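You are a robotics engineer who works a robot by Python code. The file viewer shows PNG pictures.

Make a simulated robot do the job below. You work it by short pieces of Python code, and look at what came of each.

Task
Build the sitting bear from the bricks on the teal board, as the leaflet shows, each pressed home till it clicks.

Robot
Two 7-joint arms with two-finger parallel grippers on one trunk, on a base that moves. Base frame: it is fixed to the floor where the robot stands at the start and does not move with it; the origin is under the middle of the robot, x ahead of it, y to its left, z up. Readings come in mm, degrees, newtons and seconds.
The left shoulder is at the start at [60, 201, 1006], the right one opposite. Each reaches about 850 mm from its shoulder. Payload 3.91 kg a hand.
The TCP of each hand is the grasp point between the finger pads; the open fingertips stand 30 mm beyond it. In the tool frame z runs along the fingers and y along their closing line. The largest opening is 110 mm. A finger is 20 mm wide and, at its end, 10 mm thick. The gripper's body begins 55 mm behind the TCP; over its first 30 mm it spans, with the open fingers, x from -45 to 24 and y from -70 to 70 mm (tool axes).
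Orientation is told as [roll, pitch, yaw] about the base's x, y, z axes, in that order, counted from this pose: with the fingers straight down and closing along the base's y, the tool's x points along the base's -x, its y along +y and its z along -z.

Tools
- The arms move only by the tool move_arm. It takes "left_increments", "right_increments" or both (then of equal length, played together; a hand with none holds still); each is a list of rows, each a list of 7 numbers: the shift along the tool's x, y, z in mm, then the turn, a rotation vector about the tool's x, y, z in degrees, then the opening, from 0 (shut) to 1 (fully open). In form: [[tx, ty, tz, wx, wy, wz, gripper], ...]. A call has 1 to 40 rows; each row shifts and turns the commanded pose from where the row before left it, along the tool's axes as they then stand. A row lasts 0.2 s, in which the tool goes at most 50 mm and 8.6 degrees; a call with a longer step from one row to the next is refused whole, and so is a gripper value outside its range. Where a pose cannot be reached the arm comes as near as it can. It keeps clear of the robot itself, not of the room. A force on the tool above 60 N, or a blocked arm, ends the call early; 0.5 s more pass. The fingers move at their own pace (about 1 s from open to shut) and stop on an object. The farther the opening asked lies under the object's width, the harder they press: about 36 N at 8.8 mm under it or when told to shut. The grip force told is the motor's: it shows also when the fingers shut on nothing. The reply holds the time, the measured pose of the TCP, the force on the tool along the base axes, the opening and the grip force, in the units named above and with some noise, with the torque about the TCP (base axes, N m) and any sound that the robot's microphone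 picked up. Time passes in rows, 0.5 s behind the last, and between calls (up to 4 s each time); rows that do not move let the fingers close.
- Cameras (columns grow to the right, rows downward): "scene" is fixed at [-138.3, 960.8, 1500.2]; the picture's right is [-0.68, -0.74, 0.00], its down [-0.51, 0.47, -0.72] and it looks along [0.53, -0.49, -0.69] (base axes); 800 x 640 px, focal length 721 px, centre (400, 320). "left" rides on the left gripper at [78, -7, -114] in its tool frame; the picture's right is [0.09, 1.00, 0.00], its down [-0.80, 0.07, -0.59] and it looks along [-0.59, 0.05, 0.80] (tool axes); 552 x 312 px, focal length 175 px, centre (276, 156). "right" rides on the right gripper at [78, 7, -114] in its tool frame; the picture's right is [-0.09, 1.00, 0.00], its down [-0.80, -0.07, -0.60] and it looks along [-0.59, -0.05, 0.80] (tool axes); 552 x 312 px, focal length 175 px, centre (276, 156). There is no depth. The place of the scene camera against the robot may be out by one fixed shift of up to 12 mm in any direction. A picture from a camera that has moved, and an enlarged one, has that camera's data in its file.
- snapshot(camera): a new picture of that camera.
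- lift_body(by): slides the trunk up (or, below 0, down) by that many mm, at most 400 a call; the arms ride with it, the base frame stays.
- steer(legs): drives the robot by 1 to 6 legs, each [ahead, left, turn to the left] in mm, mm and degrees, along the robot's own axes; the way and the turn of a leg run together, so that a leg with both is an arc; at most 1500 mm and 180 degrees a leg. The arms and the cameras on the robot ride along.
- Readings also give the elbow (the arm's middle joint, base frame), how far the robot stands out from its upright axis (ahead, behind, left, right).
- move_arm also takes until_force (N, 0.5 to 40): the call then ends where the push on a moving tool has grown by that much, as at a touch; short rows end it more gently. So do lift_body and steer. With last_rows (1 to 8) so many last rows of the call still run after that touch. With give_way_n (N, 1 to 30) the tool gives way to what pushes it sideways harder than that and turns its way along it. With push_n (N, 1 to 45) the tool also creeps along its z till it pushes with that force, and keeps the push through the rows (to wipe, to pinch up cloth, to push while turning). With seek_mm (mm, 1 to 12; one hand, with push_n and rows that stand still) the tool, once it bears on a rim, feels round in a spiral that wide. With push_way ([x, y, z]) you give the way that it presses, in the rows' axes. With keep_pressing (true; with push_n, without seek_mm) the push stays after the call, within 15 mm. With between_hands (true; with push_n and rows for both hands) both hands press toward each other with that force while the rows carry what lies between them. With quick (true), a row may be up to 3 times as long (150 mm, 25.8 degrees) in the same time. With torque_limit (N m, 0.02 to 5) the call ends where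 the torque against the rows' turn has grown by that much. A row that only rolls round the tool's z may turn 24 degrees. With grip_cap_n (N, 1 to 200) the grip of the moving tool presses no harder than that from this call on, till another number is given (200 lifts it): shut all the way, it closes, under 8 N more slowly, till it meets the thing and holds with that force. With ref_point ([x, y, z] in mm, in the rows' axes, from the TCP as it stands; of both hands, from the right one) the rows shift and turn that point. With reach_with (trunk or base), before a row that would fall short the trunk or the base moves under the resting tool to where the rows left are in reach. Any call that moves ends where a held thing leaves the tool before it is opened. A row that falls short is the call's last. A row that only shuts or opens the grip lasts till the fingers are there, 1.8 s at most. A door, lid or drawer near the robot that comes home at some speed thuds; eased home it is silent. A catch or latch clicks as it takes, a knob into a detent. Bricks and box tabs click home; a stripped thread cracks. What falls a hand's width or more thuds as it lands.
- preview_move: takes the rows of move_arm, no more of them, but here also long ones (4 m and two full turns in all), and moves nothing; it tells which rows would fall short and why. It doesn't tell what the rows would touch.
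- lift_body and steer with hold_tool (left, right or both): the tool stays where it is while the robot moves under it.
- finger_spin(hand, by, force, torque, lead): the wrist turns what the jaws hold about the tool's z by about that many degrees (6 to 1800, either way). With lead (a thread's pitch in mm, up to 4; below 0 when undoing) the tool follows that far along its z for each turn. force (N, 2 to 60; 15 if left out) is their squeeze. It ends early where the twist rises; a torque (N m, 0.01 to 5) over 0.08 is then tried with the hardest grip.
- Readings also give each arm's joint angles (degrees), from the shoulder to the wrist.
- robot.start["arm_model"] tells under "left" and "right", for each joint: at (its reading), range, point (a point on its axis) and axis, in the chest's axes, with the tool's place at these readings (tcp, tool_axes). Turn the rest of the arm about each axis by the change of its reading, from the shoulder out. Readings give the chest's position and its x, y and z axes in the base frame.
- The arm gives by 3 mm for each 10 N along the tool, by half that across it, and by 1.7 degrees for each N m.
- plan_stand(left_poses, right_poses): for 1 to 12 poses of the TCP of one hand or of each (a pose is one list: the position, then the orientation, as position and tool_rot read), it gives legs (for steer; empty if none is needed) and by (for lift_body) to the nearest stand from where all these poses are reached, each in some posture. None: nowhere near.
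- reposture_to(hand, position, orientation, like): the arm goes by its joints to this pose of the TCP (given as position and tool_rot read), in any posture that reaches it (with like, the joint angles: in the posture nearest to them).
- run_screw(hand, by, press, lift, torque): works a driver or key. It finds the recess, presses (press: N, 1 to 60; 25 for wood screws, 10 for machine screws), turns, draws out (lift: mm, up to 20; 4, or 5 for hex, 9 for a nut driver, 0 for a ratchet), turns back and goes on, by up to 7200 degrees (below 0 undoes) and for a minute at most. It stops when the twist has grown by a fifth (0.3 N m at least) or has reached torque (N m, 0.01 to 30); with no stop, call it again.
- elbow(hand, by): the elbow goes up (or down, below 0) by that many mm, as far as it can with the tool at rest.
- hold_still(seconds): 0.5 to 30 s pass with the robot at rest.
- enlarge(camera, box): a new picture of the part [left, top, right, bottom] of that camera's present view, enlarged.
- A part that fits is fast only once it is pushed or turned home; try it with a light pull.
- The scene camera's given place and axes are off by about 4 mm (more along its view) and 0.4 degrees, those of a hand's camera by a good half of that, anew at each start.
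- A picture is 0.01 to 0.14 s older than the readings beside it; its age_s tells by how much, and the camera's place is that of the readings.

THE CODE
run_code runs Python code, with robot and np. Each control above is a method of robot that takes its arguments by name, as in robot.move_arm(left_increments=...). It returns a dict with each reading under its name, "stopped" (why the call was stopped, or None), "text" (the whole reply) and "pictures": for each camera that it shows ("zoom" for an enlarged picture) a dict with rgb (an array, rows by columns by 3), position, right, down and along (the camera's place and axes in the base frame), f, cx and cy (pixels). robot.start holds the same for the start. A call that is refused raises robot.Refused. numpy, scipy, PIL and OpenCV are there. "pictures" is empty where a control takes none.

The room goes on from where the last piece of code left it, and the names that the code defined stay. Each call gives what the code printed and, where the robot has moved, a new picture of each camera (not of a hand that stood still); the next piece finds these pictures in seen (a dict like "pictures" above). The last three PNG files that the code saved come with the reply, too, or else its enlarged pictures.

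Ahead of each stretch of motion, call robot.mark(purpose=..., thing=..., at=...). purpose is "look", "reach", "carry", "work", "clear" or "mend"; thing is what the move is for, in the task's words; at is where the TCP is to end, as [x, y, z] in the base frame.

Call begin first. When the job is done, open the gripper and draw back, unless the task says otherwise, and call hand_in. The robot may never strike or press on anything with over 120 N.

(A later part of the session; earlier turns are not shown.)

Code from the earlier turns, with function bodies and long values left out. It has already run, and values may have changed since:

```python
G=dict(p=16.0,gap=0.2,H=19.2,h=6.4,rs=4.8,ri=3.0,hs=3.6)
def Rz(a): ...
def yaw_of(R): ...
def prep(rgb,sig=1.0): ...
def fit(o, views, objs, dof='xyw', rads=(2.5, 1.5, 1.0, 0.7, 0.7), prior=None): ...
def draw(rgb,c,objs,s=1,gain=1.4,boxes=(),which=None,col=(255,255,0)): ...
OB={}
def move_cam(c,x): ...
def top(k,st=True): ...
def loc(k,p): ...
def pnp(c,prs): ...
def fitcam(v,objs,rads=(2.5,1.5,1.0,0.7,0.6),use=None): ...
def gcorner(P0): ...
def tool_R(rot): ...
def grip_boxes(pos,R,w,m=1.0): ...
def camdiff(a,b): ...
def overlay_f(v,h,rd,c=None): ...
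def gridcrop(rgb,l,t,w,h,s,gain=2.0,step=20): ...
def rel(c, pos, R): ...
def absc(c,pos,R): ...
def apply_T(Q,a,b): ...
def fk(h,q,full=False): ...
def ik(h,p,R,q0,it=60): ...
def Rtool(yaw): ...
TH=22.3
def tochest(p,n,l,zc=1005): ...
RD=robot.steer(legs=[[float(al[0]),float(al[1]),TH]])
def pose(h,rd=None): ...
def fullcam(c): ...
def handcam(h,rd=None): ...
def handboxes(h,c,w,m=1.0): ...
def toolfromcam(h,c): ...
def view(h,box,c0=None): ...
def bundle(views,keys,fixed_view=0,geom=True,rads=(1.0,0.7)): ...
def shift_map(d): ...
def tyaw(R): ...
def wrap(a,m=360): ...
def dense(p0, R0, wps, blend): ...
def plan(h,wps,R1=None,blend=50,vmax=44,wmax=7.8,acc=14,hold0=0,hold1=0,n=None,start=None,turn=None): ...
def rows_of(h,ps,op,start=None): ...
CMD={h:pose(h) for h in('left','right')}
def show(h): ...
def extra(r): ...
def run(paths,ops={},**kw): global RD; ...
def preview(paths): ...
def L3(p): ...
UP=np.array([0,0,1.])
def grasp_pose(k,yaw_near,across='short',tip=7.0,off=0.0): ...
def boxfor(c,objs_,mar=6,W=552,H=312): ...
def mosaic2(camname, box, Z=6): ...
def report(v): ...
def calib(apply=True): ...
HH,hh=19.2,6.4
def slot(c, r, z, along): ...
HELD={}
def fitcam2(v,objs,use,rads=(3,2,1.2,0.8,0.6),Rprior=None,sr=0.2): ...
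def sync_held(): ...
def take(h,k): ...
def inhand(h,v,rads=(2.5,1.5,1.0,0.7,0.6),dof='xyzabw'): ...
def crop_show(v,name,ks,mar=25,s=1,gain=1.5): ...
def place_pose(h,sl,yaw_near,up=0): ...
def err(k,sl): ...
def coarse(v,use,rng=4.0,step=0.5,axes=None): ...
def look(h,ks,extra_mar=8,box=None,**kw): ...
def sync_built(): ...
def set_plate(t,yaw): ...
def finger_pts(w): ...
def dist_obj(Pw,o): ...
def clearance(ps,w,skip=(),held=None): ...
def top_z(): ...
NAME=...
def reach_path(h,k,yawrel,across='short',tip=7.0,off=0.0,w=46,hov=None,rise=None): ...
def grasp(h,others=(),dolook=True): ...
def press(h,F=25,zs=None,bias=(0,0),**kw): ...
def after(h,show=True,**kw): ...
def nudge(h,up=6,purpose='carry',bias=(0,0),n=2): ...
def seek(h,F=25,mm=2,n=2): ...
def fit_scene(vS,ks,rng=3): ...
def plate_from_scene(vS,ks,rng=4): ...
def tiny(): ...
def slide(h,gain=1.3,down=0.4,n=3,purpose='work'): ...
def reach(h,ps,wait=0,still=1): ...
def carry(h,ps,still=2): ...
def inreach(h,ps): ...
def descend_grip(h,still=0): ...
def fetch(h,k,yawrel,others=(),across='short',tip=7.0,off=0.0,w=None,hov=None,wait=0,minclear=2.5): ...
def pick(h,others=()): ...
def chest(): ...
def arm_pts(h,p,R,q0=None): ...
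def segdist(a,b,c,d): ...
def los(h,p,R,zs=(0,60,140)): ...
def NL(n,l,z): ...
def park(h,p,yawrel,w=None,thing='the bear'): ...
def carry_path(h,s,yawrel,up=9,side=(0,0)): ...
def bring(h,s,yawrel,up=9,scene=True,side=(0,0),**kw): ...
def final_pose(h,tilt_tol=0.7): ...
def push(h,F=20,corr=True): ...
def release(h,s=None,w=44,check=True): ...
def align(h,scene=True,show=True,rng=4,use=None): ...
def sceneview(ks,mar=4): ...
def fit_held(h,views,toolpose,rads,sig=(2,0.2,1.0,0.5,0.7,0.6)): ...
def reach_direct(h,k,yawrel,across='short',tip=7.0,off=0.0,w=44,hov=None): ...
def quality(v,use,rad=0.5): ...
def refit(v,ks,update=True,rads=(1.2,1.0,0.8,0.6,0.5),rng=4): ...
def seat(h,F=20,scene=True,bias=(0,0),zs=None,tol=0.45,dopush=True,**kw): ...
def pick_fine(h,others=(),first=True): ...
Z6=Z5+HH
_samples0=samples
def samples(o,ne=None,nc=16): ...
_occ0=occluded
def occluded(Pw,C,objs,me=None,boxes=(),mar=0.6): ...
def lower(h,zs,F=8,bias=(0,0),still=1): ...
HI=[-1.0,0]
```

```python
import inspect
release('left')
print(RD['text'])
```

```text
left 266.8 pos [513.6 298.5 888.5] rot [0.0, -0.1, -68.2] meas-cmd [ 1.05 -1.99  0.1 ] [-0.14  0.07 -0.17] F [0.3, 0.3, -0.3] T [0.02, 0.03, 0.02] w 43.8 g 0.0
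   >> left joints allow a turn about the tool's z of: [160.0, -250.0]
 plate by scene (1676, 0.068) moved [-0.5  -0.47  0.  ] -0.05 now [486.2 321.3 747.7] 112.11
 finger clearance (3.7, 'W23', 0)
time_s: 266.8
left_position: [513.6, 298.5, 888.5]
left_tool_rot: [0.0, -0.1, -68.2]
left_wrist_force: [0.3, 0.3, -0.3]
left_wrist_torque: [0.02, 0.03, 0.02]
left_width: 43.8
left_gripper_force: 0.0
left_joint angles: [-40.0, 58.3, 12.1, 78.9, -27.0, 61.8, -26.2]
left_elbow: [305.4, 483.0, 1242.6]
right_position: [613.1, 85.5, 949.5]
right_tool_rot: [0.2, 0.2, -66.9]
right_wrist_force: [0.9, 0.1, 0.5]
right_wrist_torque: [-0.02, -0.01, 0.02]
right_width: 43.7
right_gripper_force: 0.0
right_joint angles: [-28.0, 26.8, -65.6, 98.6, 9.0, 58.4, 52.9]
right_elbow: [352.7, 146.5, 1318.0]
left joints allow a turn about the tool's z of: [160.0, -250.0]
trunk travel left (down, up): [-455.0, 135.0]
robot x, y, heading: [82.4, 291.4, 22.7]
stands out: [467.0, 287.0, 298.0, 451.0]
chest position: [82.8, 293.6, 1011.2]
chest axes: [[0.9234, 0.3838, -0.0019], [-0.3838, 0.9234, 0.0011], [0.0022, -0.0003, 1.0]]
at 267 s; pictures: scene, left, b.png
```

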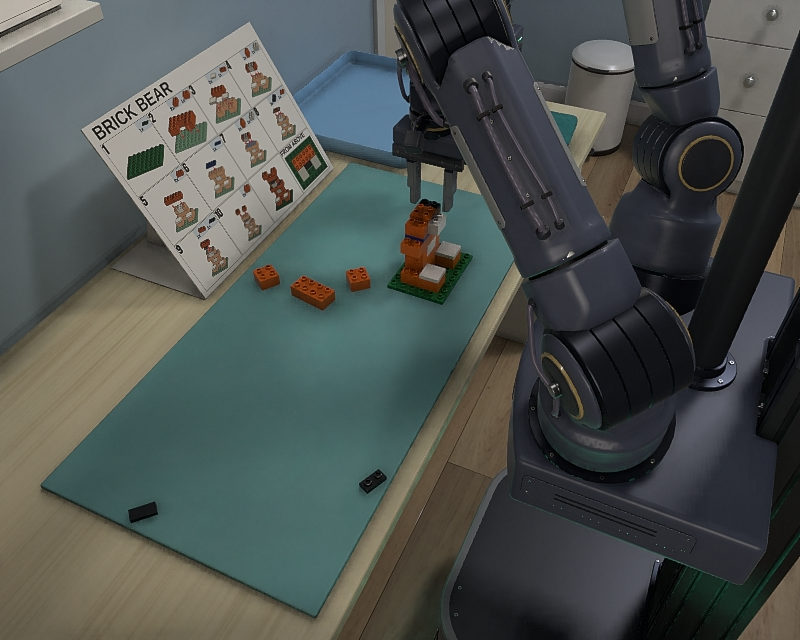

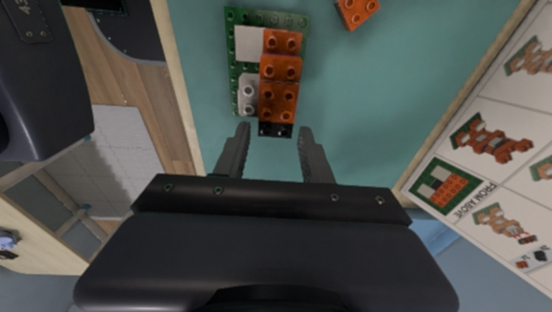

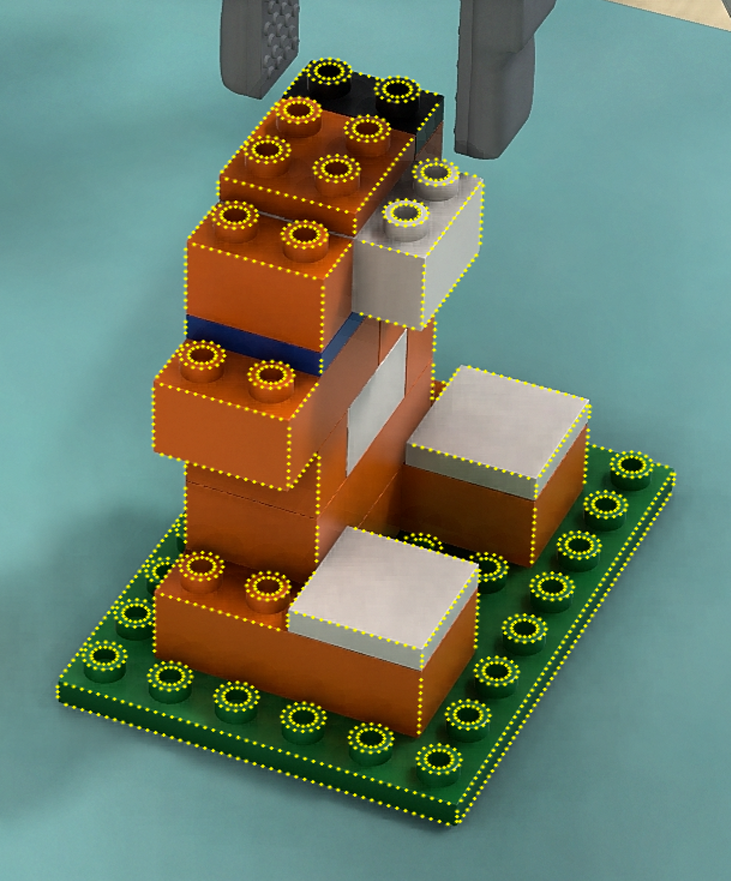

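```python
from PIL import Image
for i,b in enumerate([[255,95,315,155],[190,225,250,285],[220,190,280,250]]):
    r=robot.enlarge(camera='scene',box=b)
    Image.fromarray(r['pictures']['zoom']['rgb']).save(f'l{i}.png')
```

```text
at 267 s; pictures: l0.png, l1.png, l2.png
```

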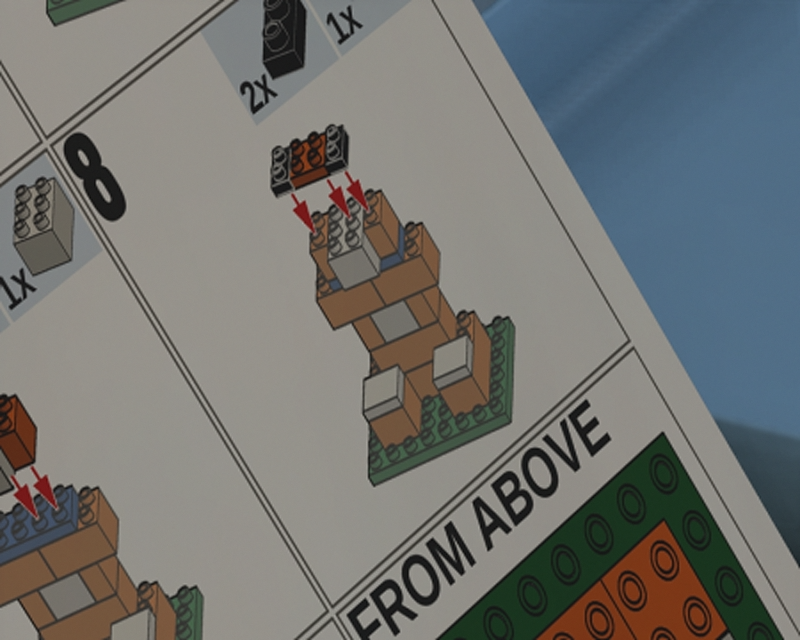

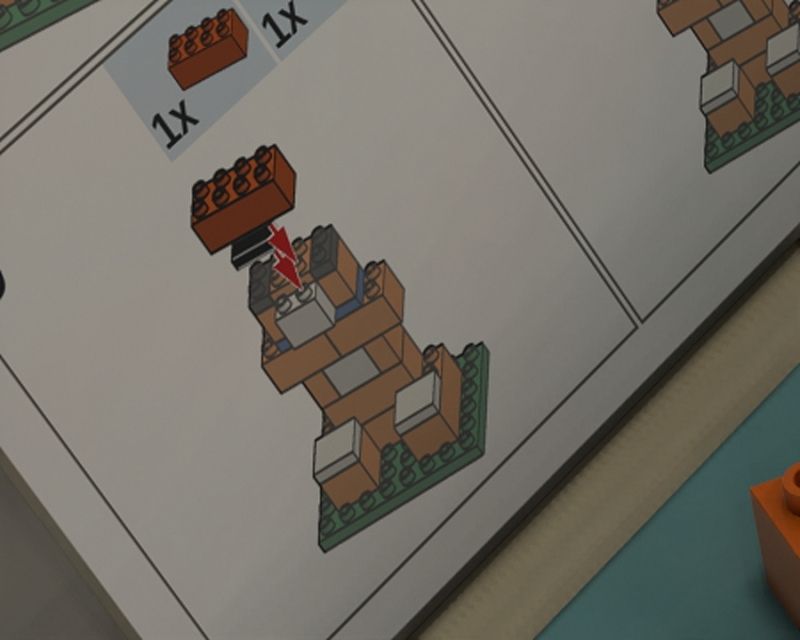

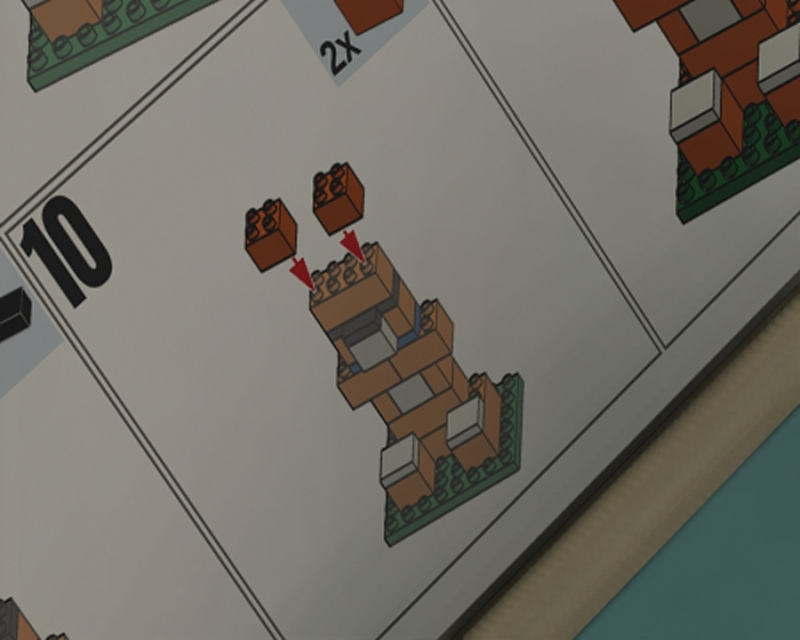

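```python
ps=reach_path('left','KP2',-23,'long',2.0,4.6,44,14.5)
print(inreach('left',ps))
for p,R in ps: print(p.round(1),round(tyaw(R)-TH,1))
```

```text
KP2 yawrel -22.8 rows 15 path clear (7.4, 'KP1', 0) grasp clear (1000000000.0, None, None)
 preview: every row is in reach
True
[512.6 300.5 897.9] -90.3
[509.4 304.6 919.9] -89.2
[488.1 332.3 927.5] -85.6
[462.  366.2 926.5] -80.4
[436.4 399.6 918.5] -74.3
[411.2 432.5 907.7] -67.4
[385.9 465.4 896.9] -60.2
[360.6 498.3 886.1] -52.8
[335.3 531.2 875.4] -45.5
[310.1 564.1 864.6] -38.7
[284.8 597.  853.8] -32.6
[259.5 629.9 843.1] -27.4
[243.5 650.7 822.7] -24.1
[242.3 652.2 801.7] -22.8
[242.3 652.2 794.2] -22.8
at 267 s; pictures: scene
```

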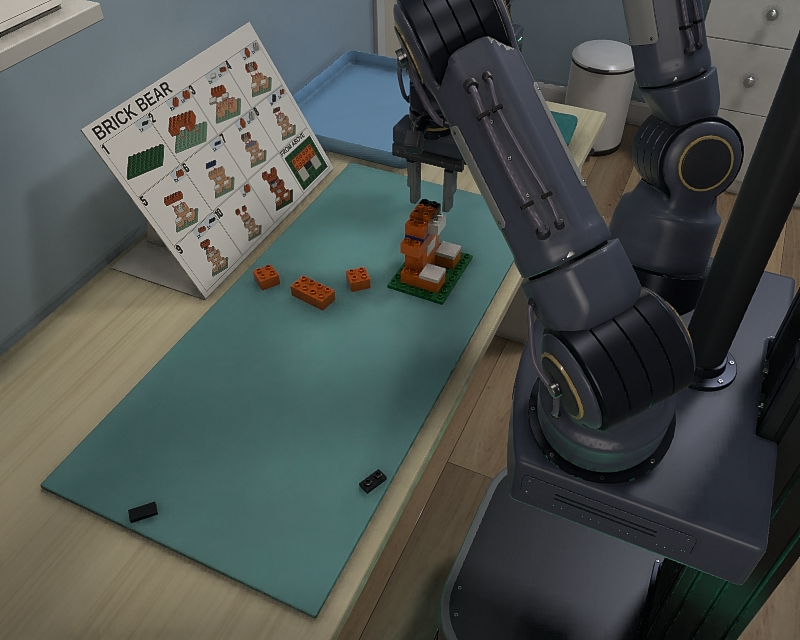

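```python
reach('left',ps,wait=0)
v=look('left',['KP2'],rng=6);crop_show(v,'c.png',['KP2'],12)
print(OB['KP2']['t'],yaw_of(OB['KP2']['R']))
```

```text
left 271.1 pos [242.4 650.6 791.3] rot [-0.1, -0.3, -0.4] meas-cmd [ 0.06 -1.63 -2.94] [-0.1  -0.3   0.09] F [0.0, 0.4, -0.3] T [-0.03, 0.05, 0.0] w 43.8 g 0.0
   >> left joints allow a turn about the tool's z of: [200.0, -280.0]
 look left (125, 0.046) [88, 88, 88] vis-cmd [-0.51 -1.65 -2.03] vis-read [-0.56 -0.02  0.91] [0.02 0.   0.02]
[246.94433863 652.19167634 747.73613106] -90.49067544064067
at 271 s; pictures: scene, left, c.png
```

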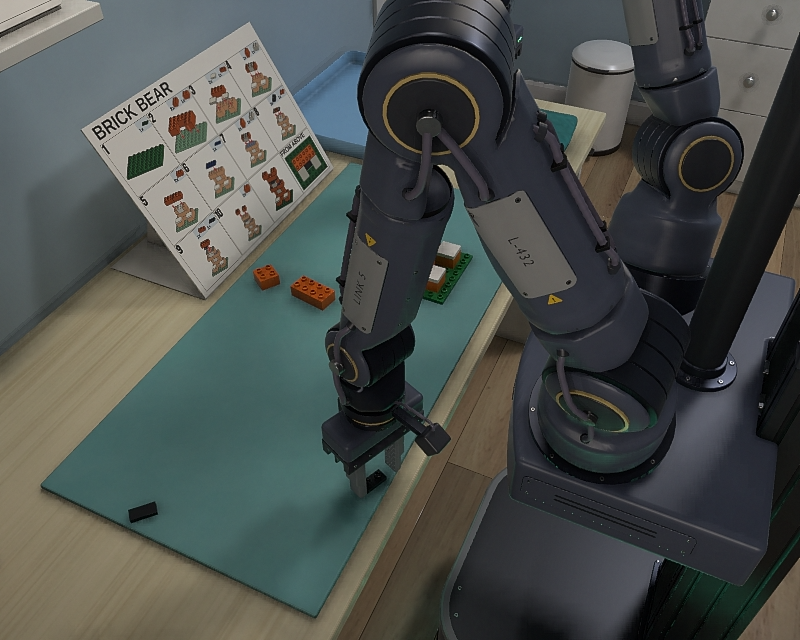

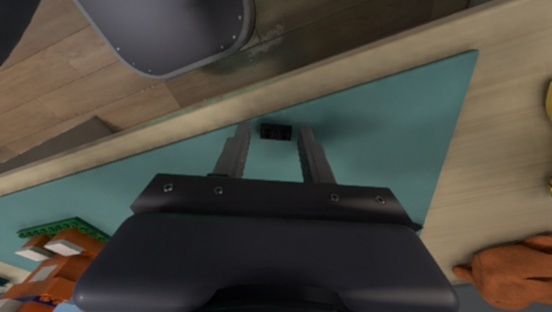

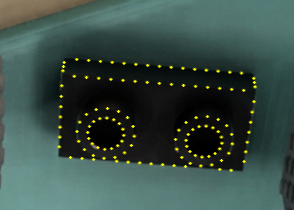

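```python
pick_fine('left',first=False)
print(HELD['left'])
```

```text
left 272.0 pos [243.6 651.9 781.3] rot [0.3, 0.2, -0.4] meas-cmd [ 1.26 -0.33  0.06] [0.3  0.2  0.09] F [0.8, -0.2, -0.4] T [-0.01, -0.03, 0.0] w 43.8 g 0.1
   >> left joints allow a turn about the tool's z of: [200.0, -280.0]
 look left (125, 0.038) [91, 91, 91] vis-cmd [ 0.19 -0.14 -0.83] vis-read [-1.06  0.19 -0.9 ] [ 0.01  0.   -0.01]
 to go (tool axes) [0.19 0.14 0.67]
left 272.9 pos [243.4 652.7 781.1] rot [0.2, 0.2, -0.4] meas-cmd [1.06 0.47 1.36] [-0.11 -0.    0.01] F [-0.2, 0.2, 0.1] T [-0.02, 0.01, -0.01] w 31.0 g 35.6
   >> left joints allow a turn about the tool's z of: [200.0, -280.0]
 in hand KP2 (105, 0.053, array([-4.24,  0.13, 32.53]), array([0.06, 0.12, 0.08]))
('KP2', array([-4.23957066,  0.13158117, 32.52841397]), array([[ 0.0014037 , -0.99999675, -0.00212644],
       [-0.9999985 , -0.00140586,  0.00101589],
       [-0.00101887,  0.00212501, -0.99999722]]))
at 273 s; pictures: scene, left, c.png
```

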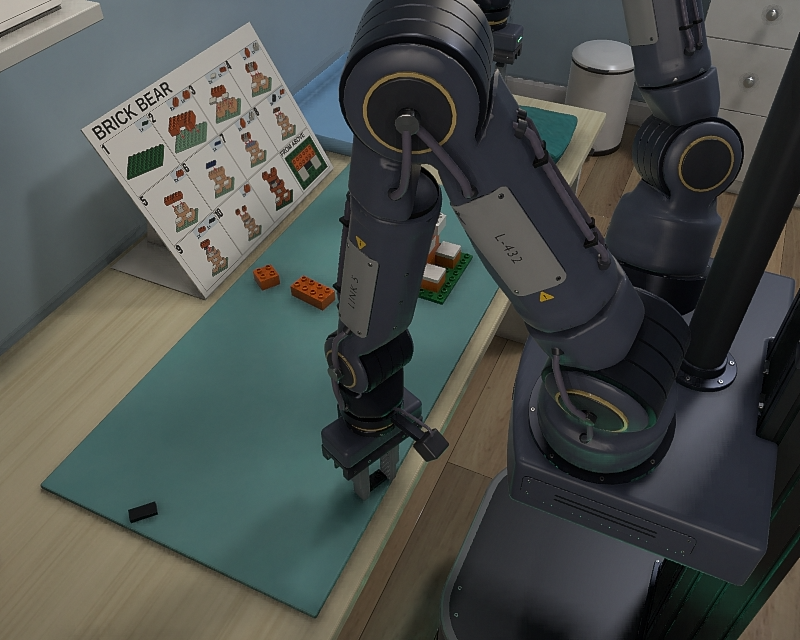

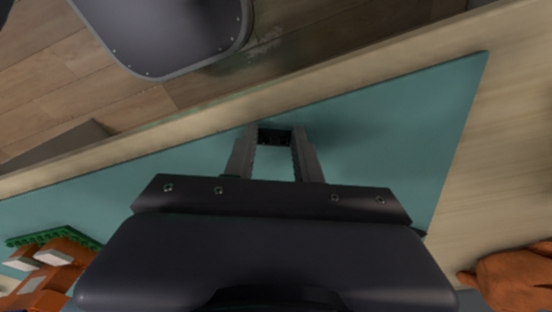

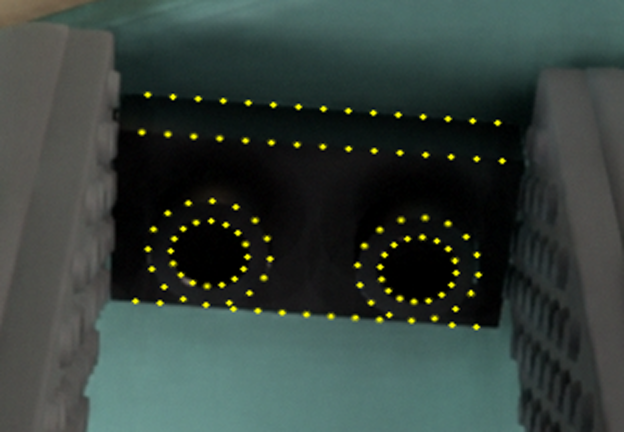

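```python
HI=[1.0,0]
e=bring('left',(2,3.5,Z6,'v'),-90,up=12,side=(3,0))
print(e)
```

```text
KP2 yawrel -90.1 rows 14 path clear [82.2, 47.5, 28.4, 11.2, 6.6] (82.2, 'O12d', 9) fingers at home (2.2, 'OP', 0) open (3.4, 'W23', 0)
 preview: every row is in reach
left 276.8 pos [486.4 356.4 903.9] rot [0.0, -0.5, -67.8] meas-cmd [-2.66  0.09  2.84] [-0.37 -0.09  0.01] F [-0.6, 0.7, 0.5] T [-0.02, -0.01, 0.01] w 31.0 g 36.1
   >> left joints allow a turn about the tool's z of: [160.0, -260.0]
 plate by scene (1400, 0.067) moved [0.02 0.01 0.  ] 0.01 now [486.2 321.4 747.7] 112.13
 in hand KP2 (103, 0.094, array([-4.72,  0.11, 33.15]), array([ 0.13,  0.34, -0.1 ]))
 look left (1207, 0.087) [799, 799, 799] vis-cmd [-2.39  0.93  2.95] vis-read [0.27 0.84 0.1 ] [ 0.02 -0.13  0.1 ]
 joint (177, 0.097, array([-4.85,  0.12, 33.37]), array([ 0.02,  0.52, -0.08]))
  KP2 off slot (left, front, up) [ 3.9   1.83 14.14] yaw,tilts [ 0.25  0.02 -0.11]
(array([ 3.89669038,  1.83457747, 14.13822168]), array([ 0.25304562,  0.01639073, -0.10993207]))
at 277 s; pictures: scene, left, a.png, b.png
```

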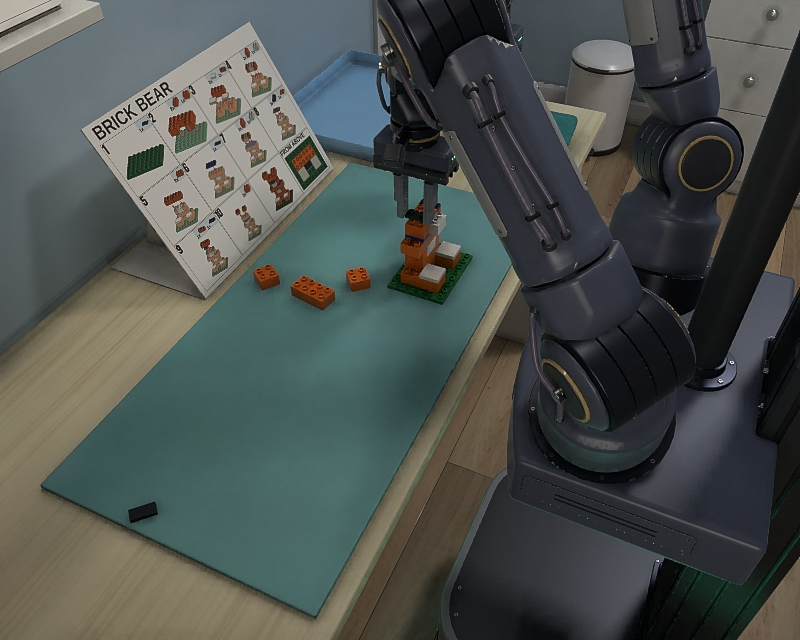

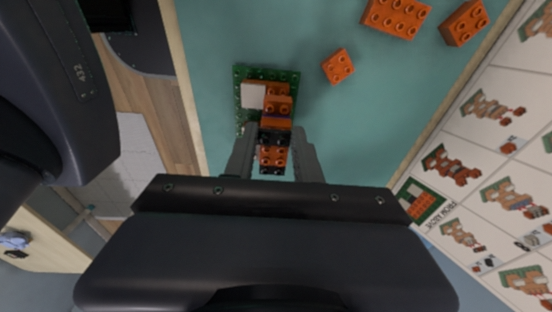

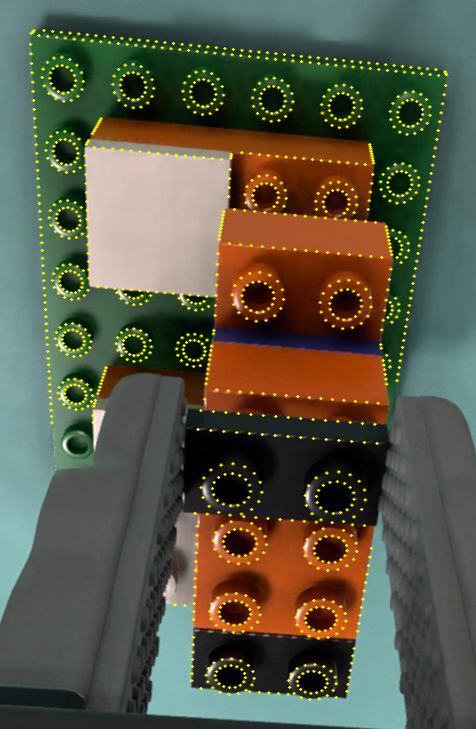

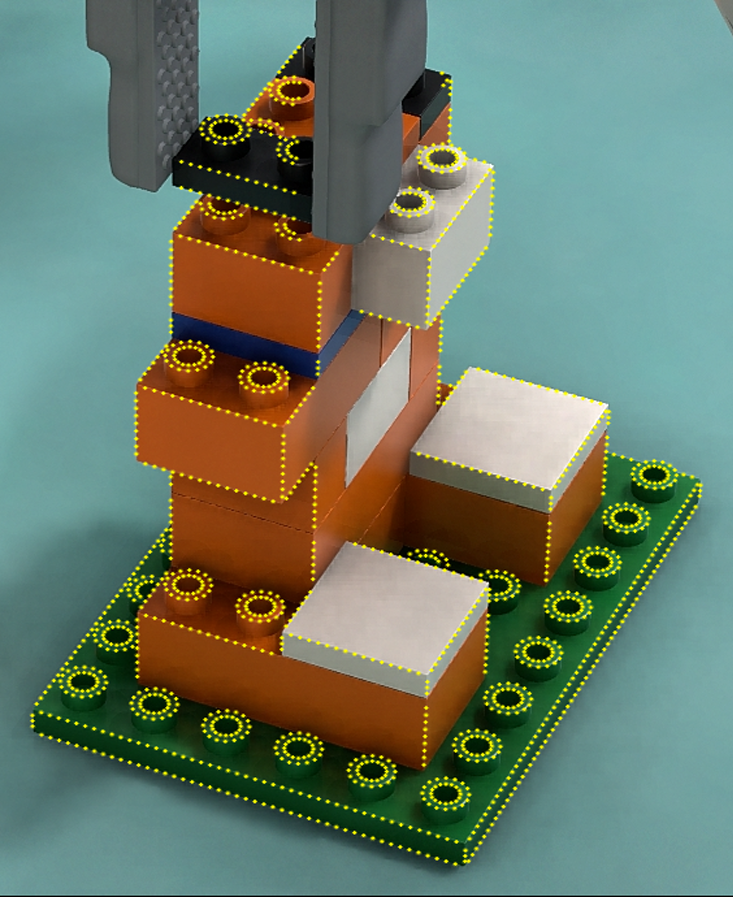

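```python
ok=seat('left',F=14,zs=[8.5,6.8,5.4,4.8,4.2,3.4,2.6])
```

```text
left 278.8 pos [490.2 353.7 893.6] rot [-0.1, -0.4, -68.3] meas-cmd [ 0.34 -0.63  1.14] [ 0.04  0.26 -0.35] F [-0.5, -0.2, 0.5] T [0.01, -0.02, 0.0] w 31.0 g 36.1
   >> left joints allow a turn about the tool's z of: [160.0, -260.0]
 plate by scene (1393, 0.068) moved [0.37 0.4  0.  ] -0.24 now [486.6 321.8 747.7] 111.88
 look left (1198, 0.084) [799, 799, 799] vis-cmd [0.63 0.26 0.73] vis-read [ 0.29  0.9  -0.41] [-0.03 -0.18  0.09]
 joint (176, 0.102, array([-4.73,  0.12, 33.26]), array([ 0.02,  0.75, -0.1 ]))
  KP2 off slot (left, front, up) [-0.01 -0.02  3.44] yaw,tilts [-0.   -0.25 -0.04]
left 280.8 pos [490.9 355.5 889.7] rot [0.1, -0.4, -68.3] meas-cmd [0.41 0.9  8.11] [ 0.11 -0.   -0.08] F [1.0, 0.1, -0.2] T [0.06, -0.02, 0.01] w 31.0 g 35.6
STOPPED stopped in row 7 (left hand): the force on the tool changed by as much as was asked; the commanded pose now lies on the row's line, as far along as the tool got
   >> left joints allow a turn about the tool's z of: [160.0, -260.0] | heard: click | stopped in row 7 (left hand): the force on the tool changed by as much as was asked; the commanded pose now lies on the row's line, as far along as the tool got
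 plate by scene (1381, 0.068) moved [0.88 0.5  0.  ] -0.11 now [487.4 322.3 747.7] 111.77
 look left (1150, 0.083) [770, 770, 770] vis-cmd [ 0.48 -0.46  0.18] vis-read [ 0.48 -0.46  0.18] [ 0.06 -0.18  0.1 ]
 joint (150, 0.093, array([-5.13,  0.11, 33.22]), array([ 0.31, -1.41, -0.34]))
  KP2 off slot (left, front, up) [-0.39 -0.09  0.16] yaw,tilts [0.36 1.82 0.02]
CLICK True
at 281 s; pictures: scene, left, z.png, a.png, b.png
```

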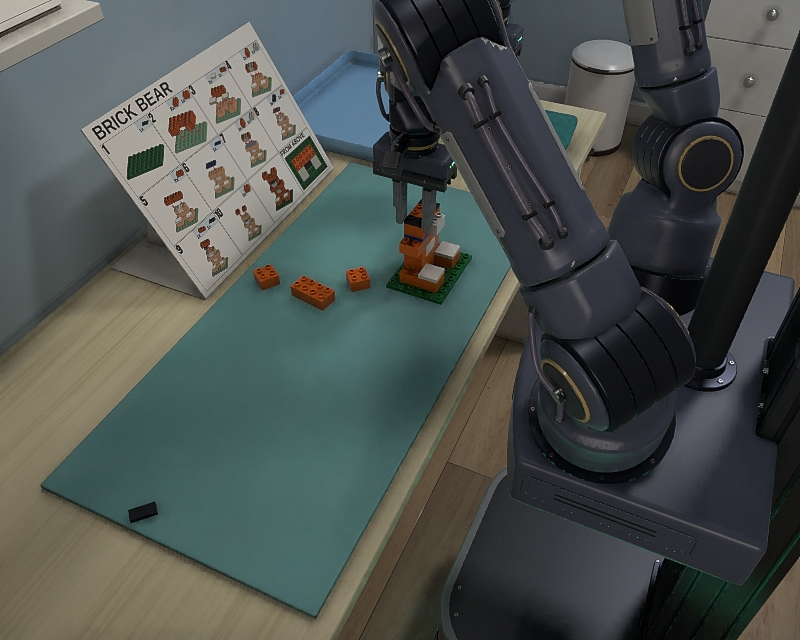

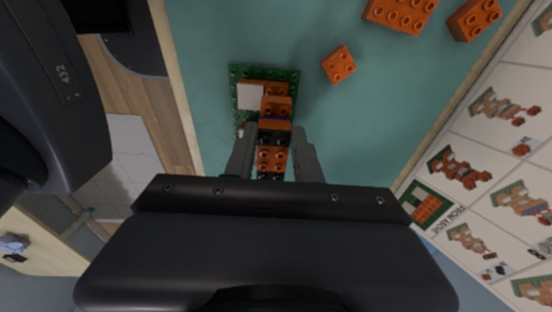

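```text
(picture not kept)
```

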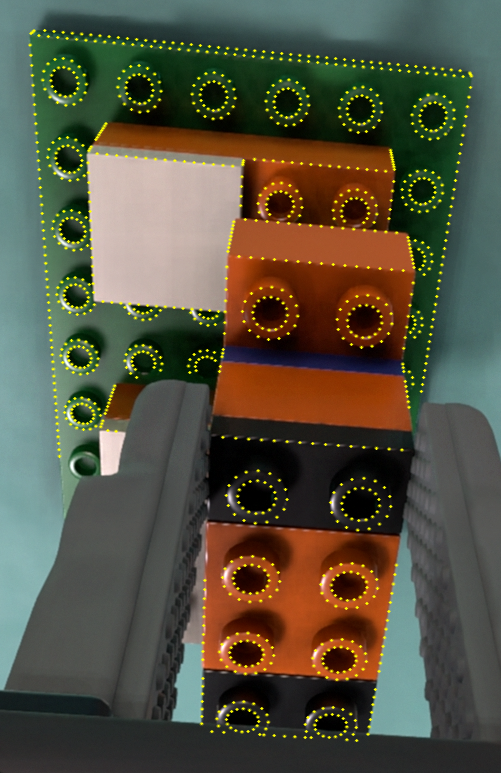

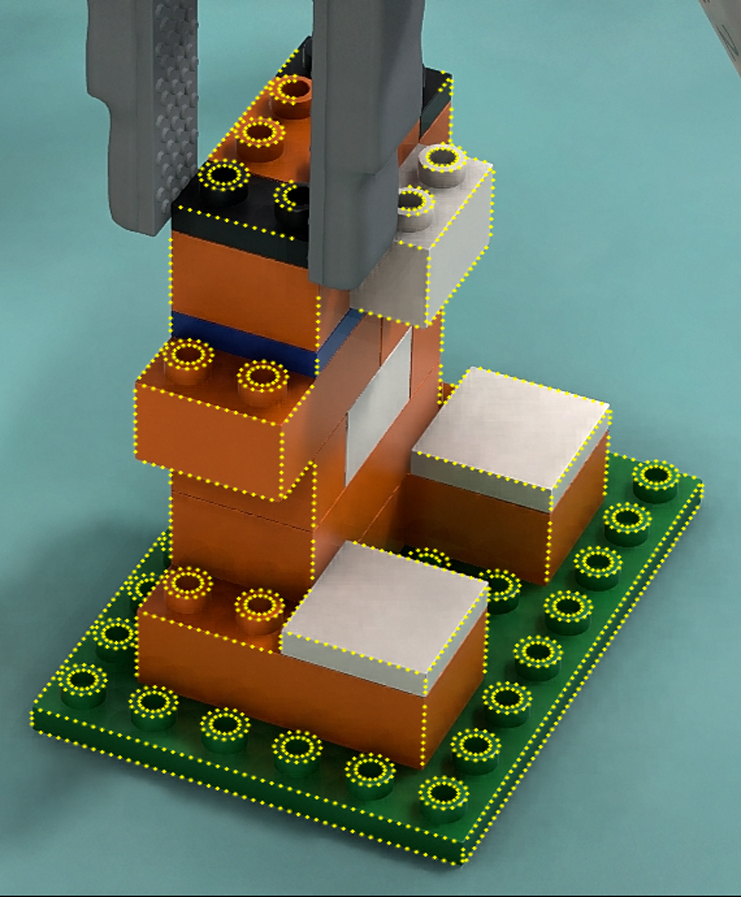

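```python
release('left')
vS=sceneview(['O24c','O22a','O22b'],8);crop_show(vS,'c.png',['O24c','O22a','O22b'],8,1.0)
ps=reach_path('left','O24c',-10,'short',7,0,46,None)
print(inreach('left',ps))
for p,R in ps: print(p.round(1),round(tyaw(R)-TH,1))
```

```text
left 281.6 pos [492.9 353.4 890.6] rot [0.0, -0.4, -68.3] meas-cmd [ 1.52 -1.64  0.42] [-0.1   0.27 -0.1 ] F [0.0, 0.2, -0.3] T [-0.01, -0.01, 0.01] w 44.2 g 0.1
   >> left joints allow a turn about the tool's z of: [160.0, -260.0]
 plate by scene (1466, 0.071) moved [-0.29 -0.46  0.  ] 0.01 now [487.2 321.8 747.7] 111.78
 finger clearance (4.8, 'W23', 0)
O24c yawrel -9.9 rows 14 path clear (9.6, 'KP2', 0) grasp clear (23.8, 'O22b', 0)
 preview: every row is in reach
True
[491.4 355.  900. ] -90.5
[493.6 359.2 919.8] -87.3
[503.7 378.1 927.5] -80.7
[514.  397.5 927.5] -73.0
[523.2 414.6 927.3] -65.3
[531.5 430.3 923.2] -57.6
[538.6 443.6 914.2] -49.9
[544.4 454.4 901.4] -42.2
[550.  465.  887.6] -34.5
[556.  476.3 872.8] -26.8
[562.6 488.6 855.6] -19.1
[567.1 497.  835.4] -12.9
[567.9 498.5 816.5] -9.9
[567.9 498.5 808.8] -9.9
at 282 s; pictures: scene, left, b.png, c.png
```

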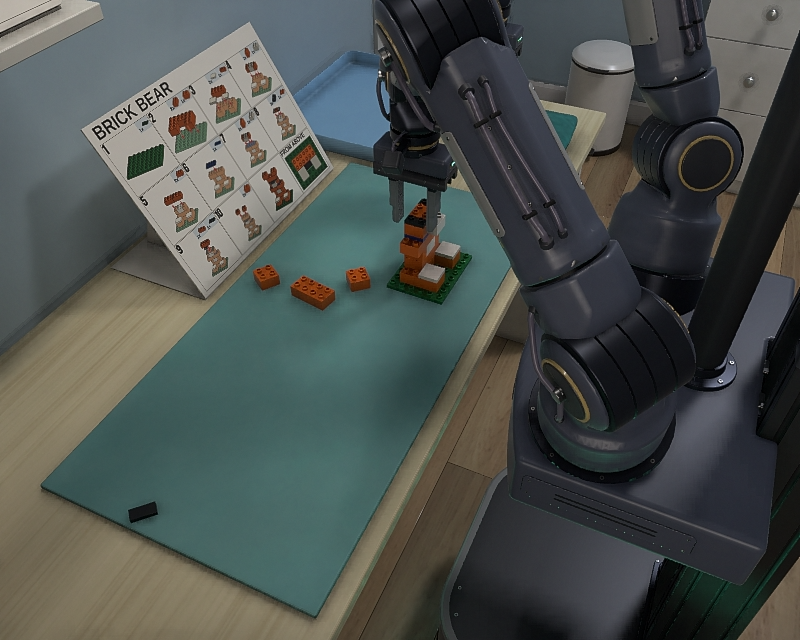

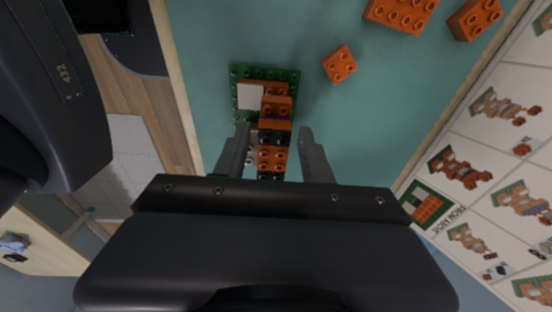

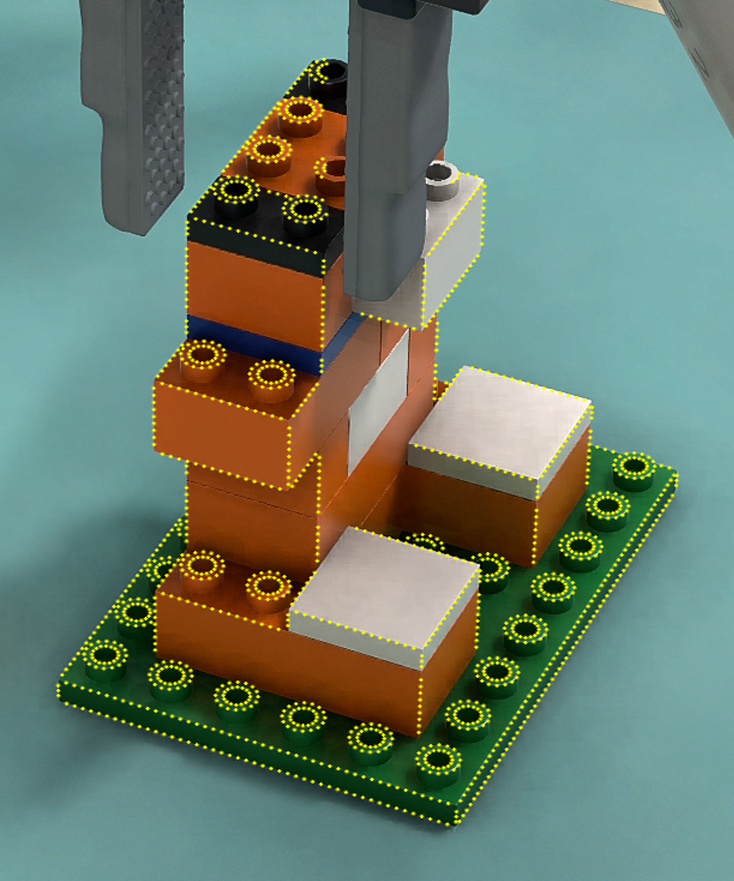

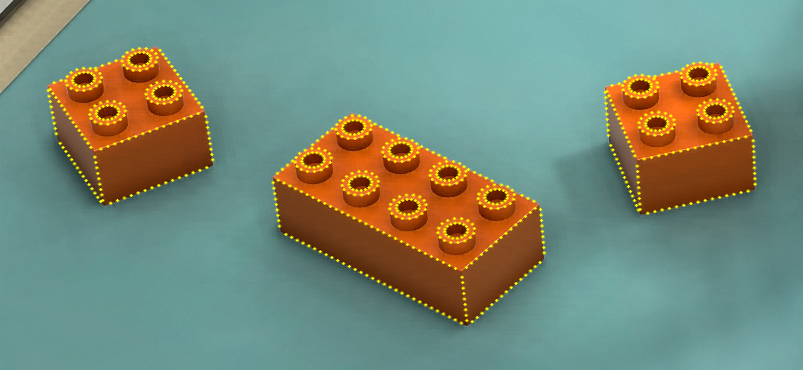

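```python
fetch('left','O24c',-10,others=('O22a','O22b'))
```

```text
O24c yawrel -9.9 rows 14 path clear (9.0, 'KP2', 0) grasp clear (24.5, 'O22b', 0)
 preview: every row is in reach
left 284.8 pos [567.  496.1 805.3] rot [0.0, 0.8, 12.4] meas-cmd [-0.87 -2.35 -3.54] [-0.17  0.78 -0.04] F [0.1, -0.1, 0.1] T [0.02, 0.02, -0.02] w 44.2 g 0.0
   >> left joints allow a turn about the tool's z of: [220.0, -190.0]
 look left (661, 0.051) [522, 522, 522] vis-cmd [-1.52 -3.12 -2.82] vis-read [-0.65 -0.77  0.72] [0.13 0.02 0.03]
left 286.4 pos [568.8 500.1 784.8] rot [-0.1, -0.4, 12.4] meas-cmd [0.93 1.65 0.06] [-0.01 -0.41 -0.04] F [0.1, -0.7, 0.2] T [0.02, -0.01, -0.02] w 30.6 g 36.1
   >> left joints allow a turn about the tool's z of: [220.0, -190.0]
at 286 s; pictures: scene, left, c.png
```

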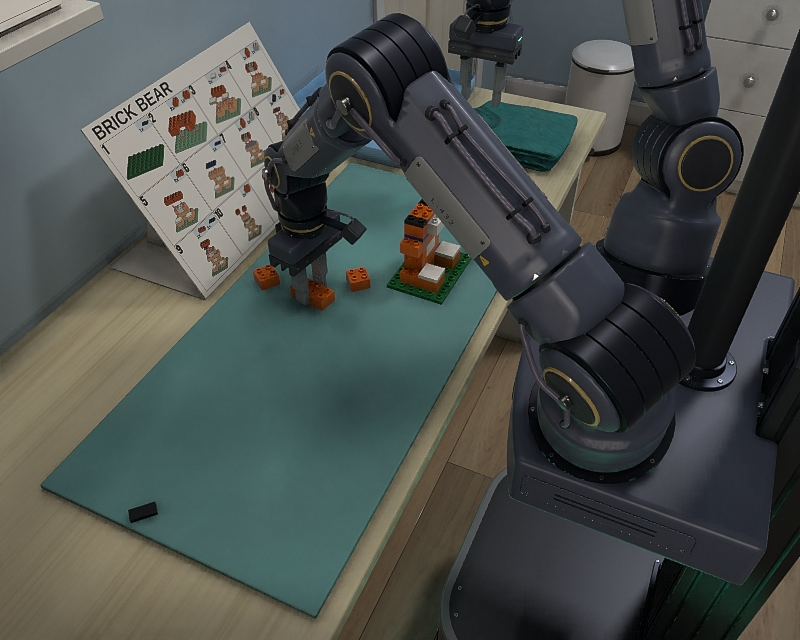

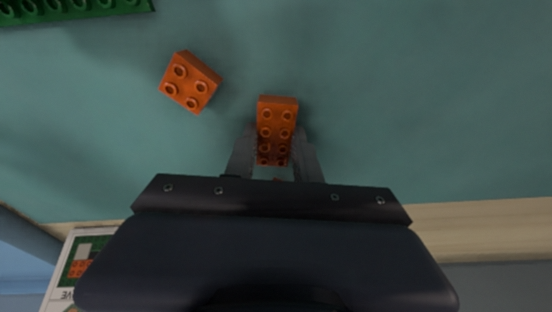

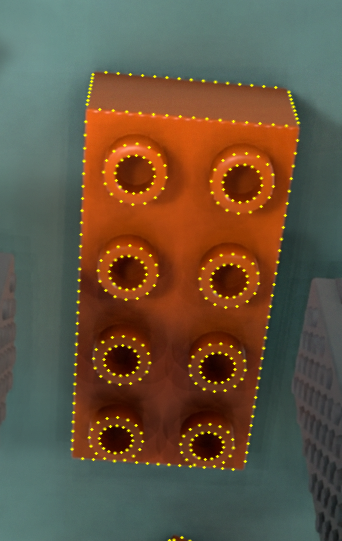

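```python
HI=[0,0]
e=bring('left',(3.5,3.5,Z6+hh,'u'),-90,up=10.5)
```

```text
O24c yawrel -90.5 rows 15 path clear [31.2, 27.4, 26.1, 14.0, 7.1] (29.2, 'O22b', 0) fingers at home (3.8, 'OP', 0) open (8.9, 'OP', 0)
 preview: every row is in reach
left 289.9 pos [500.2 329.  909.6] rot [0.4, -0.1, -68.3] meas-cmd [-1.81  1.27 -0.84] [ 0.06 -0.41 -0.08] F [0.5, -0.3, 0.4] T [-0.01, -0.01, 0.0] w 30.6 g 35.8
   >> left joints allow a turn about the tool's z of: [160.0, -250.0]
 plate by scene (1390, 0.074) moved [-0.01  0.02  0.  ] 0.02 now [487.1 321.8 747.7] 111.8
 in hand O24c (337, 0.063, array([ 1.16, -0.03, 37.58]), array([0.28, 0.39, 0.02]))
 look left (1034, 0.086) [663, 663, 663] vis-cmd [-2.    2.2  -0.13] vis-read [-0.18  0.93  0.7 ] [ 0.05 -0.24  0.22]
 joint (631, 0.065, array([ 1.3 ,  0.  , 37.45]), array([0.26, 0.49, 0.07]))
  O24c off slot (left, front, up) [3.96 0.62 9.92] yaw,tilts [ 0.05 -0.35 -0.38]
at 290 s; pictures: scene, left, a.png, b.png
```

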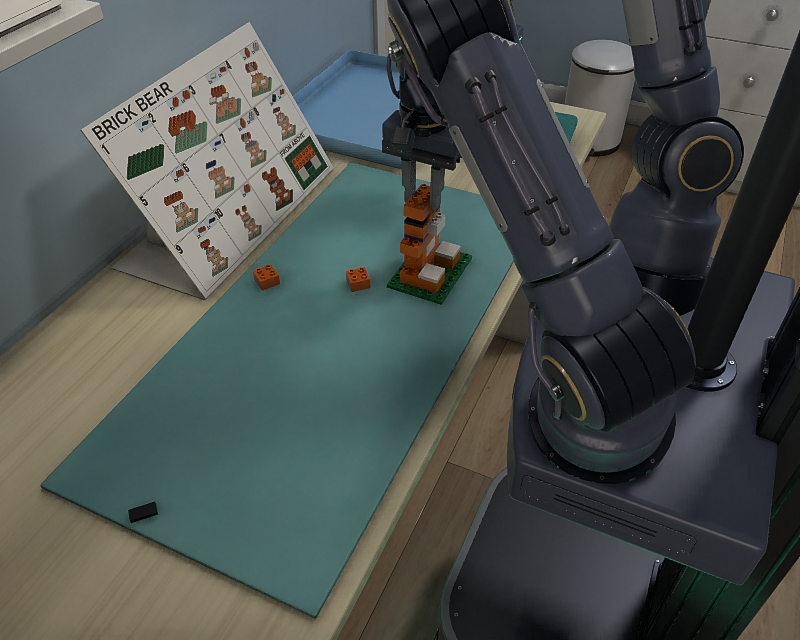

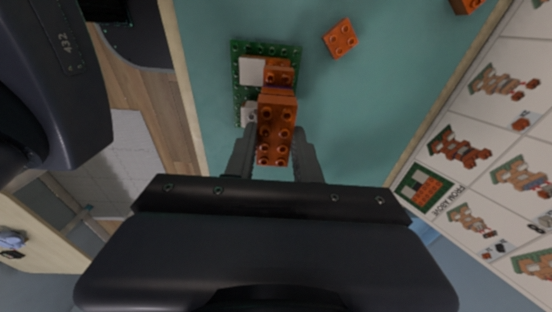

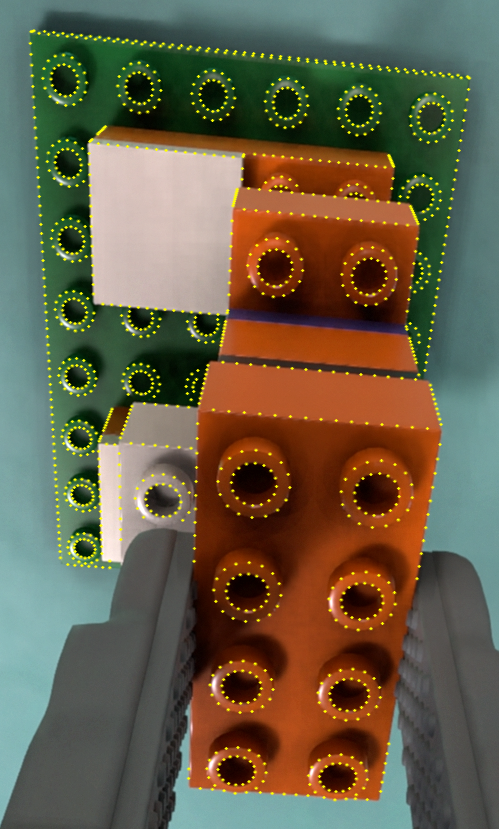

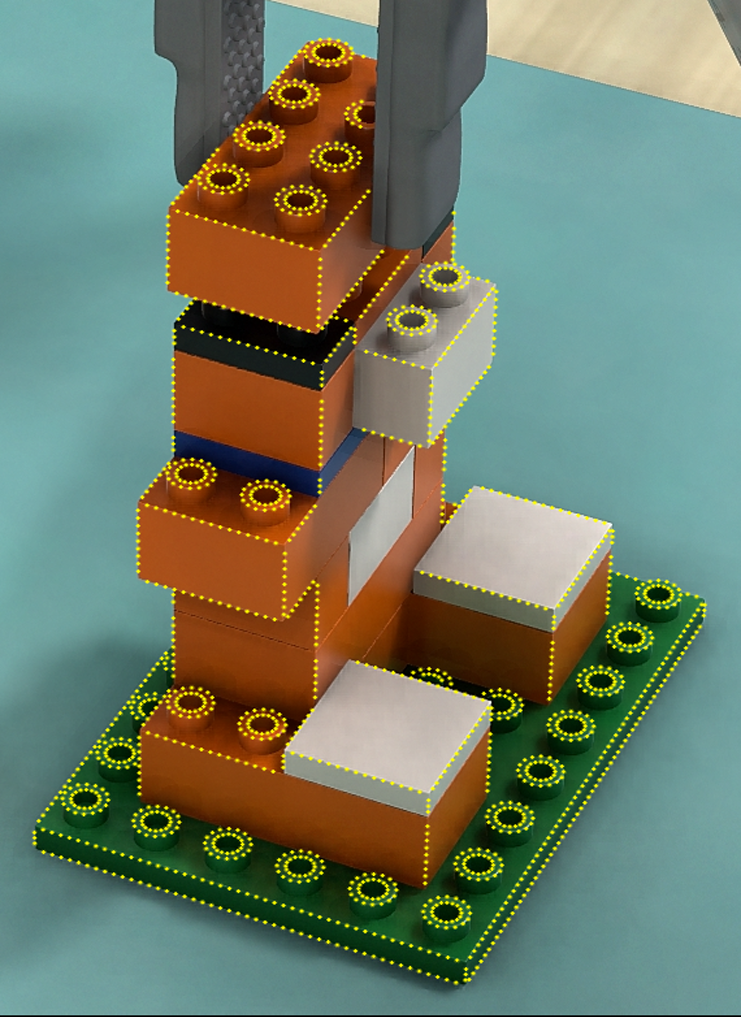

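```python
ok=seat('left',F=24)
```

```text
left 291.7 pos [504.5 325.9 904.5] rot [0.4, -0.1, -68.3] meas-cmd [ 2.44 -0.58  1.62] [-0.05  0.24 -0.22] F [0.9, 0.6, 2.2] T [-0.02, 0.01, 0.01] w 30.6 g 35.8
   >> left joints allow a turn about the tool's z of: [160.0, -250.0]
 plate by scene (1366, 0.07) moved [-0.01 -0.    0.  ] -0.01 now [487.1 321.8 747.7] 111.79
 look left (1054, 0.079) [697, 697, 697] vis-cmd [ 1.29 -0.17  1.93] vis-read [-1.15  0.42  0.32] [-0.02 -0.29  0.26]
 joint (632, 0.063, array([ 1.34, -0.02, 37.39]), array([0.29, 0.54, 0.1 ]))
  O24c off slot (left, front, up) [-0.65 -1.13  4.49] yaw,tilts [ 0.07 -0.31 -0.37]
left 292.7 pos [501.8 325.8 904.4] rot [0.4, -0.1, -68.3] meas-cmd [-0.26 -0.7   1.27] [ 0.02  0.29 -0.26] F [-0.8, 0.9, 3.6] T [0.02, 0.03, -0.02] w 30.6 g 36.1
   >> left joints allow a turn about the tool's z of: [160.0, -250.0]
 plate by scene (1361, 0.076) moved [-0.37  0.39  0.  ] 0.12 now [486.8 322.2 747.7] 111.91
 look left (1042, 0.08) [685, 685, 685] vis-cmd [-0.48  0.41  0.96] vis-read [-0.22  1.12 -0.31] [ 0.   -0.2   0.26]
 joint (632, 0.063, array([ 1.35, -0.01, 37.38]), array([0.27, 0.54, 0.09]))
  O24c off slot (left, front, up) [0.08 0.13 3.78] yaw,tilts [-0.04 -0.37 -0.32]
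left 294.9 pos [501.9 325.6 899.9] rot [0.4, -0.4, -68.1] meas-cmd [ 0.32 -1.32 11.41] [-0.28  0.09 -0.06] F [0.9, 1.2, 3.9] T [-0.09, 0.02, 0.01] w 30.6 g 35.7
STOPPED stopped in row 8 (left hand): the force on the tool changed by as much as was asked; the commanded pose now lies on the row's line, as far along as the tool got
   >> left joints allow a turn about the tool's z of: [160.0, -250.0] | heard: click | stopped in row 8 (left hand): the force on the tool changed by as much as was asked; the commanded pose now lies on the row's line, as far along as the tool got
 plate by scene (1338, 0.068) moved [ 0.22 -0.42  0.  ] 0.01 now [487.  321.8 747.7] 111.92
 look left (1033, 0.08) [680, 680, 680] vis-cmd [-0.16  0.94  0.7 ] vis-read [-0.16  0.94  0.7 ] [ 0.15 -0.2   0.09]
 joint (621, 0.059, array([ 1.3 , -0.04, 37.42]), array([0.27, 0.54, 0.06]))
  O24c off slot (left, front, up) [-0.01  0.15  0.24] yaw,tilts [ 0.01 -0.21 -0.37]
CLICK True
at 295 s; pictures: scene, left, z.png, a.png, b.png
```

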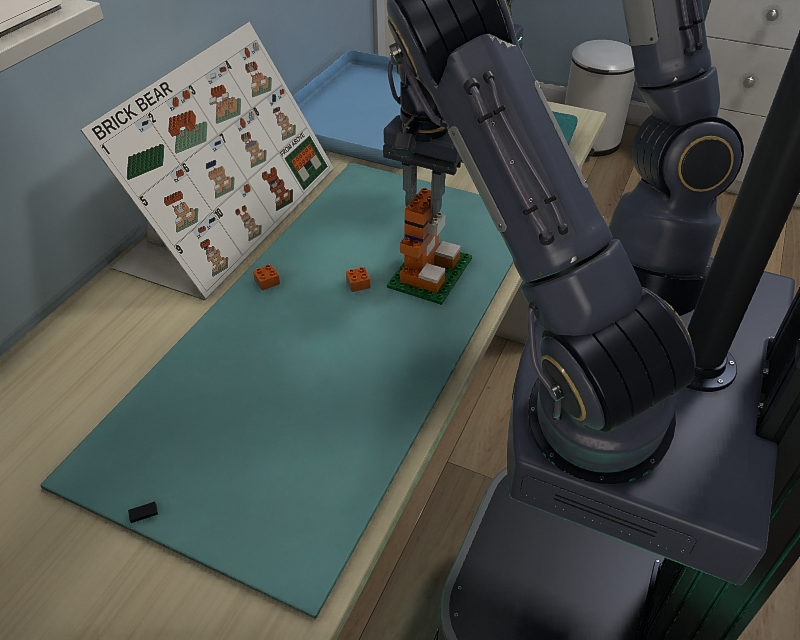

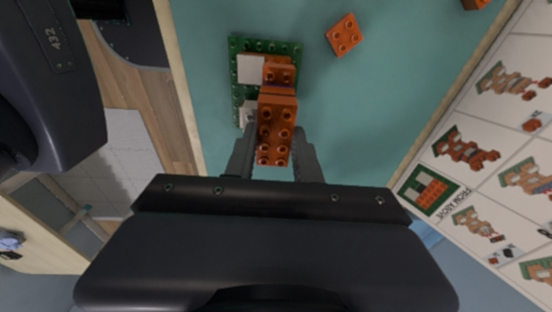

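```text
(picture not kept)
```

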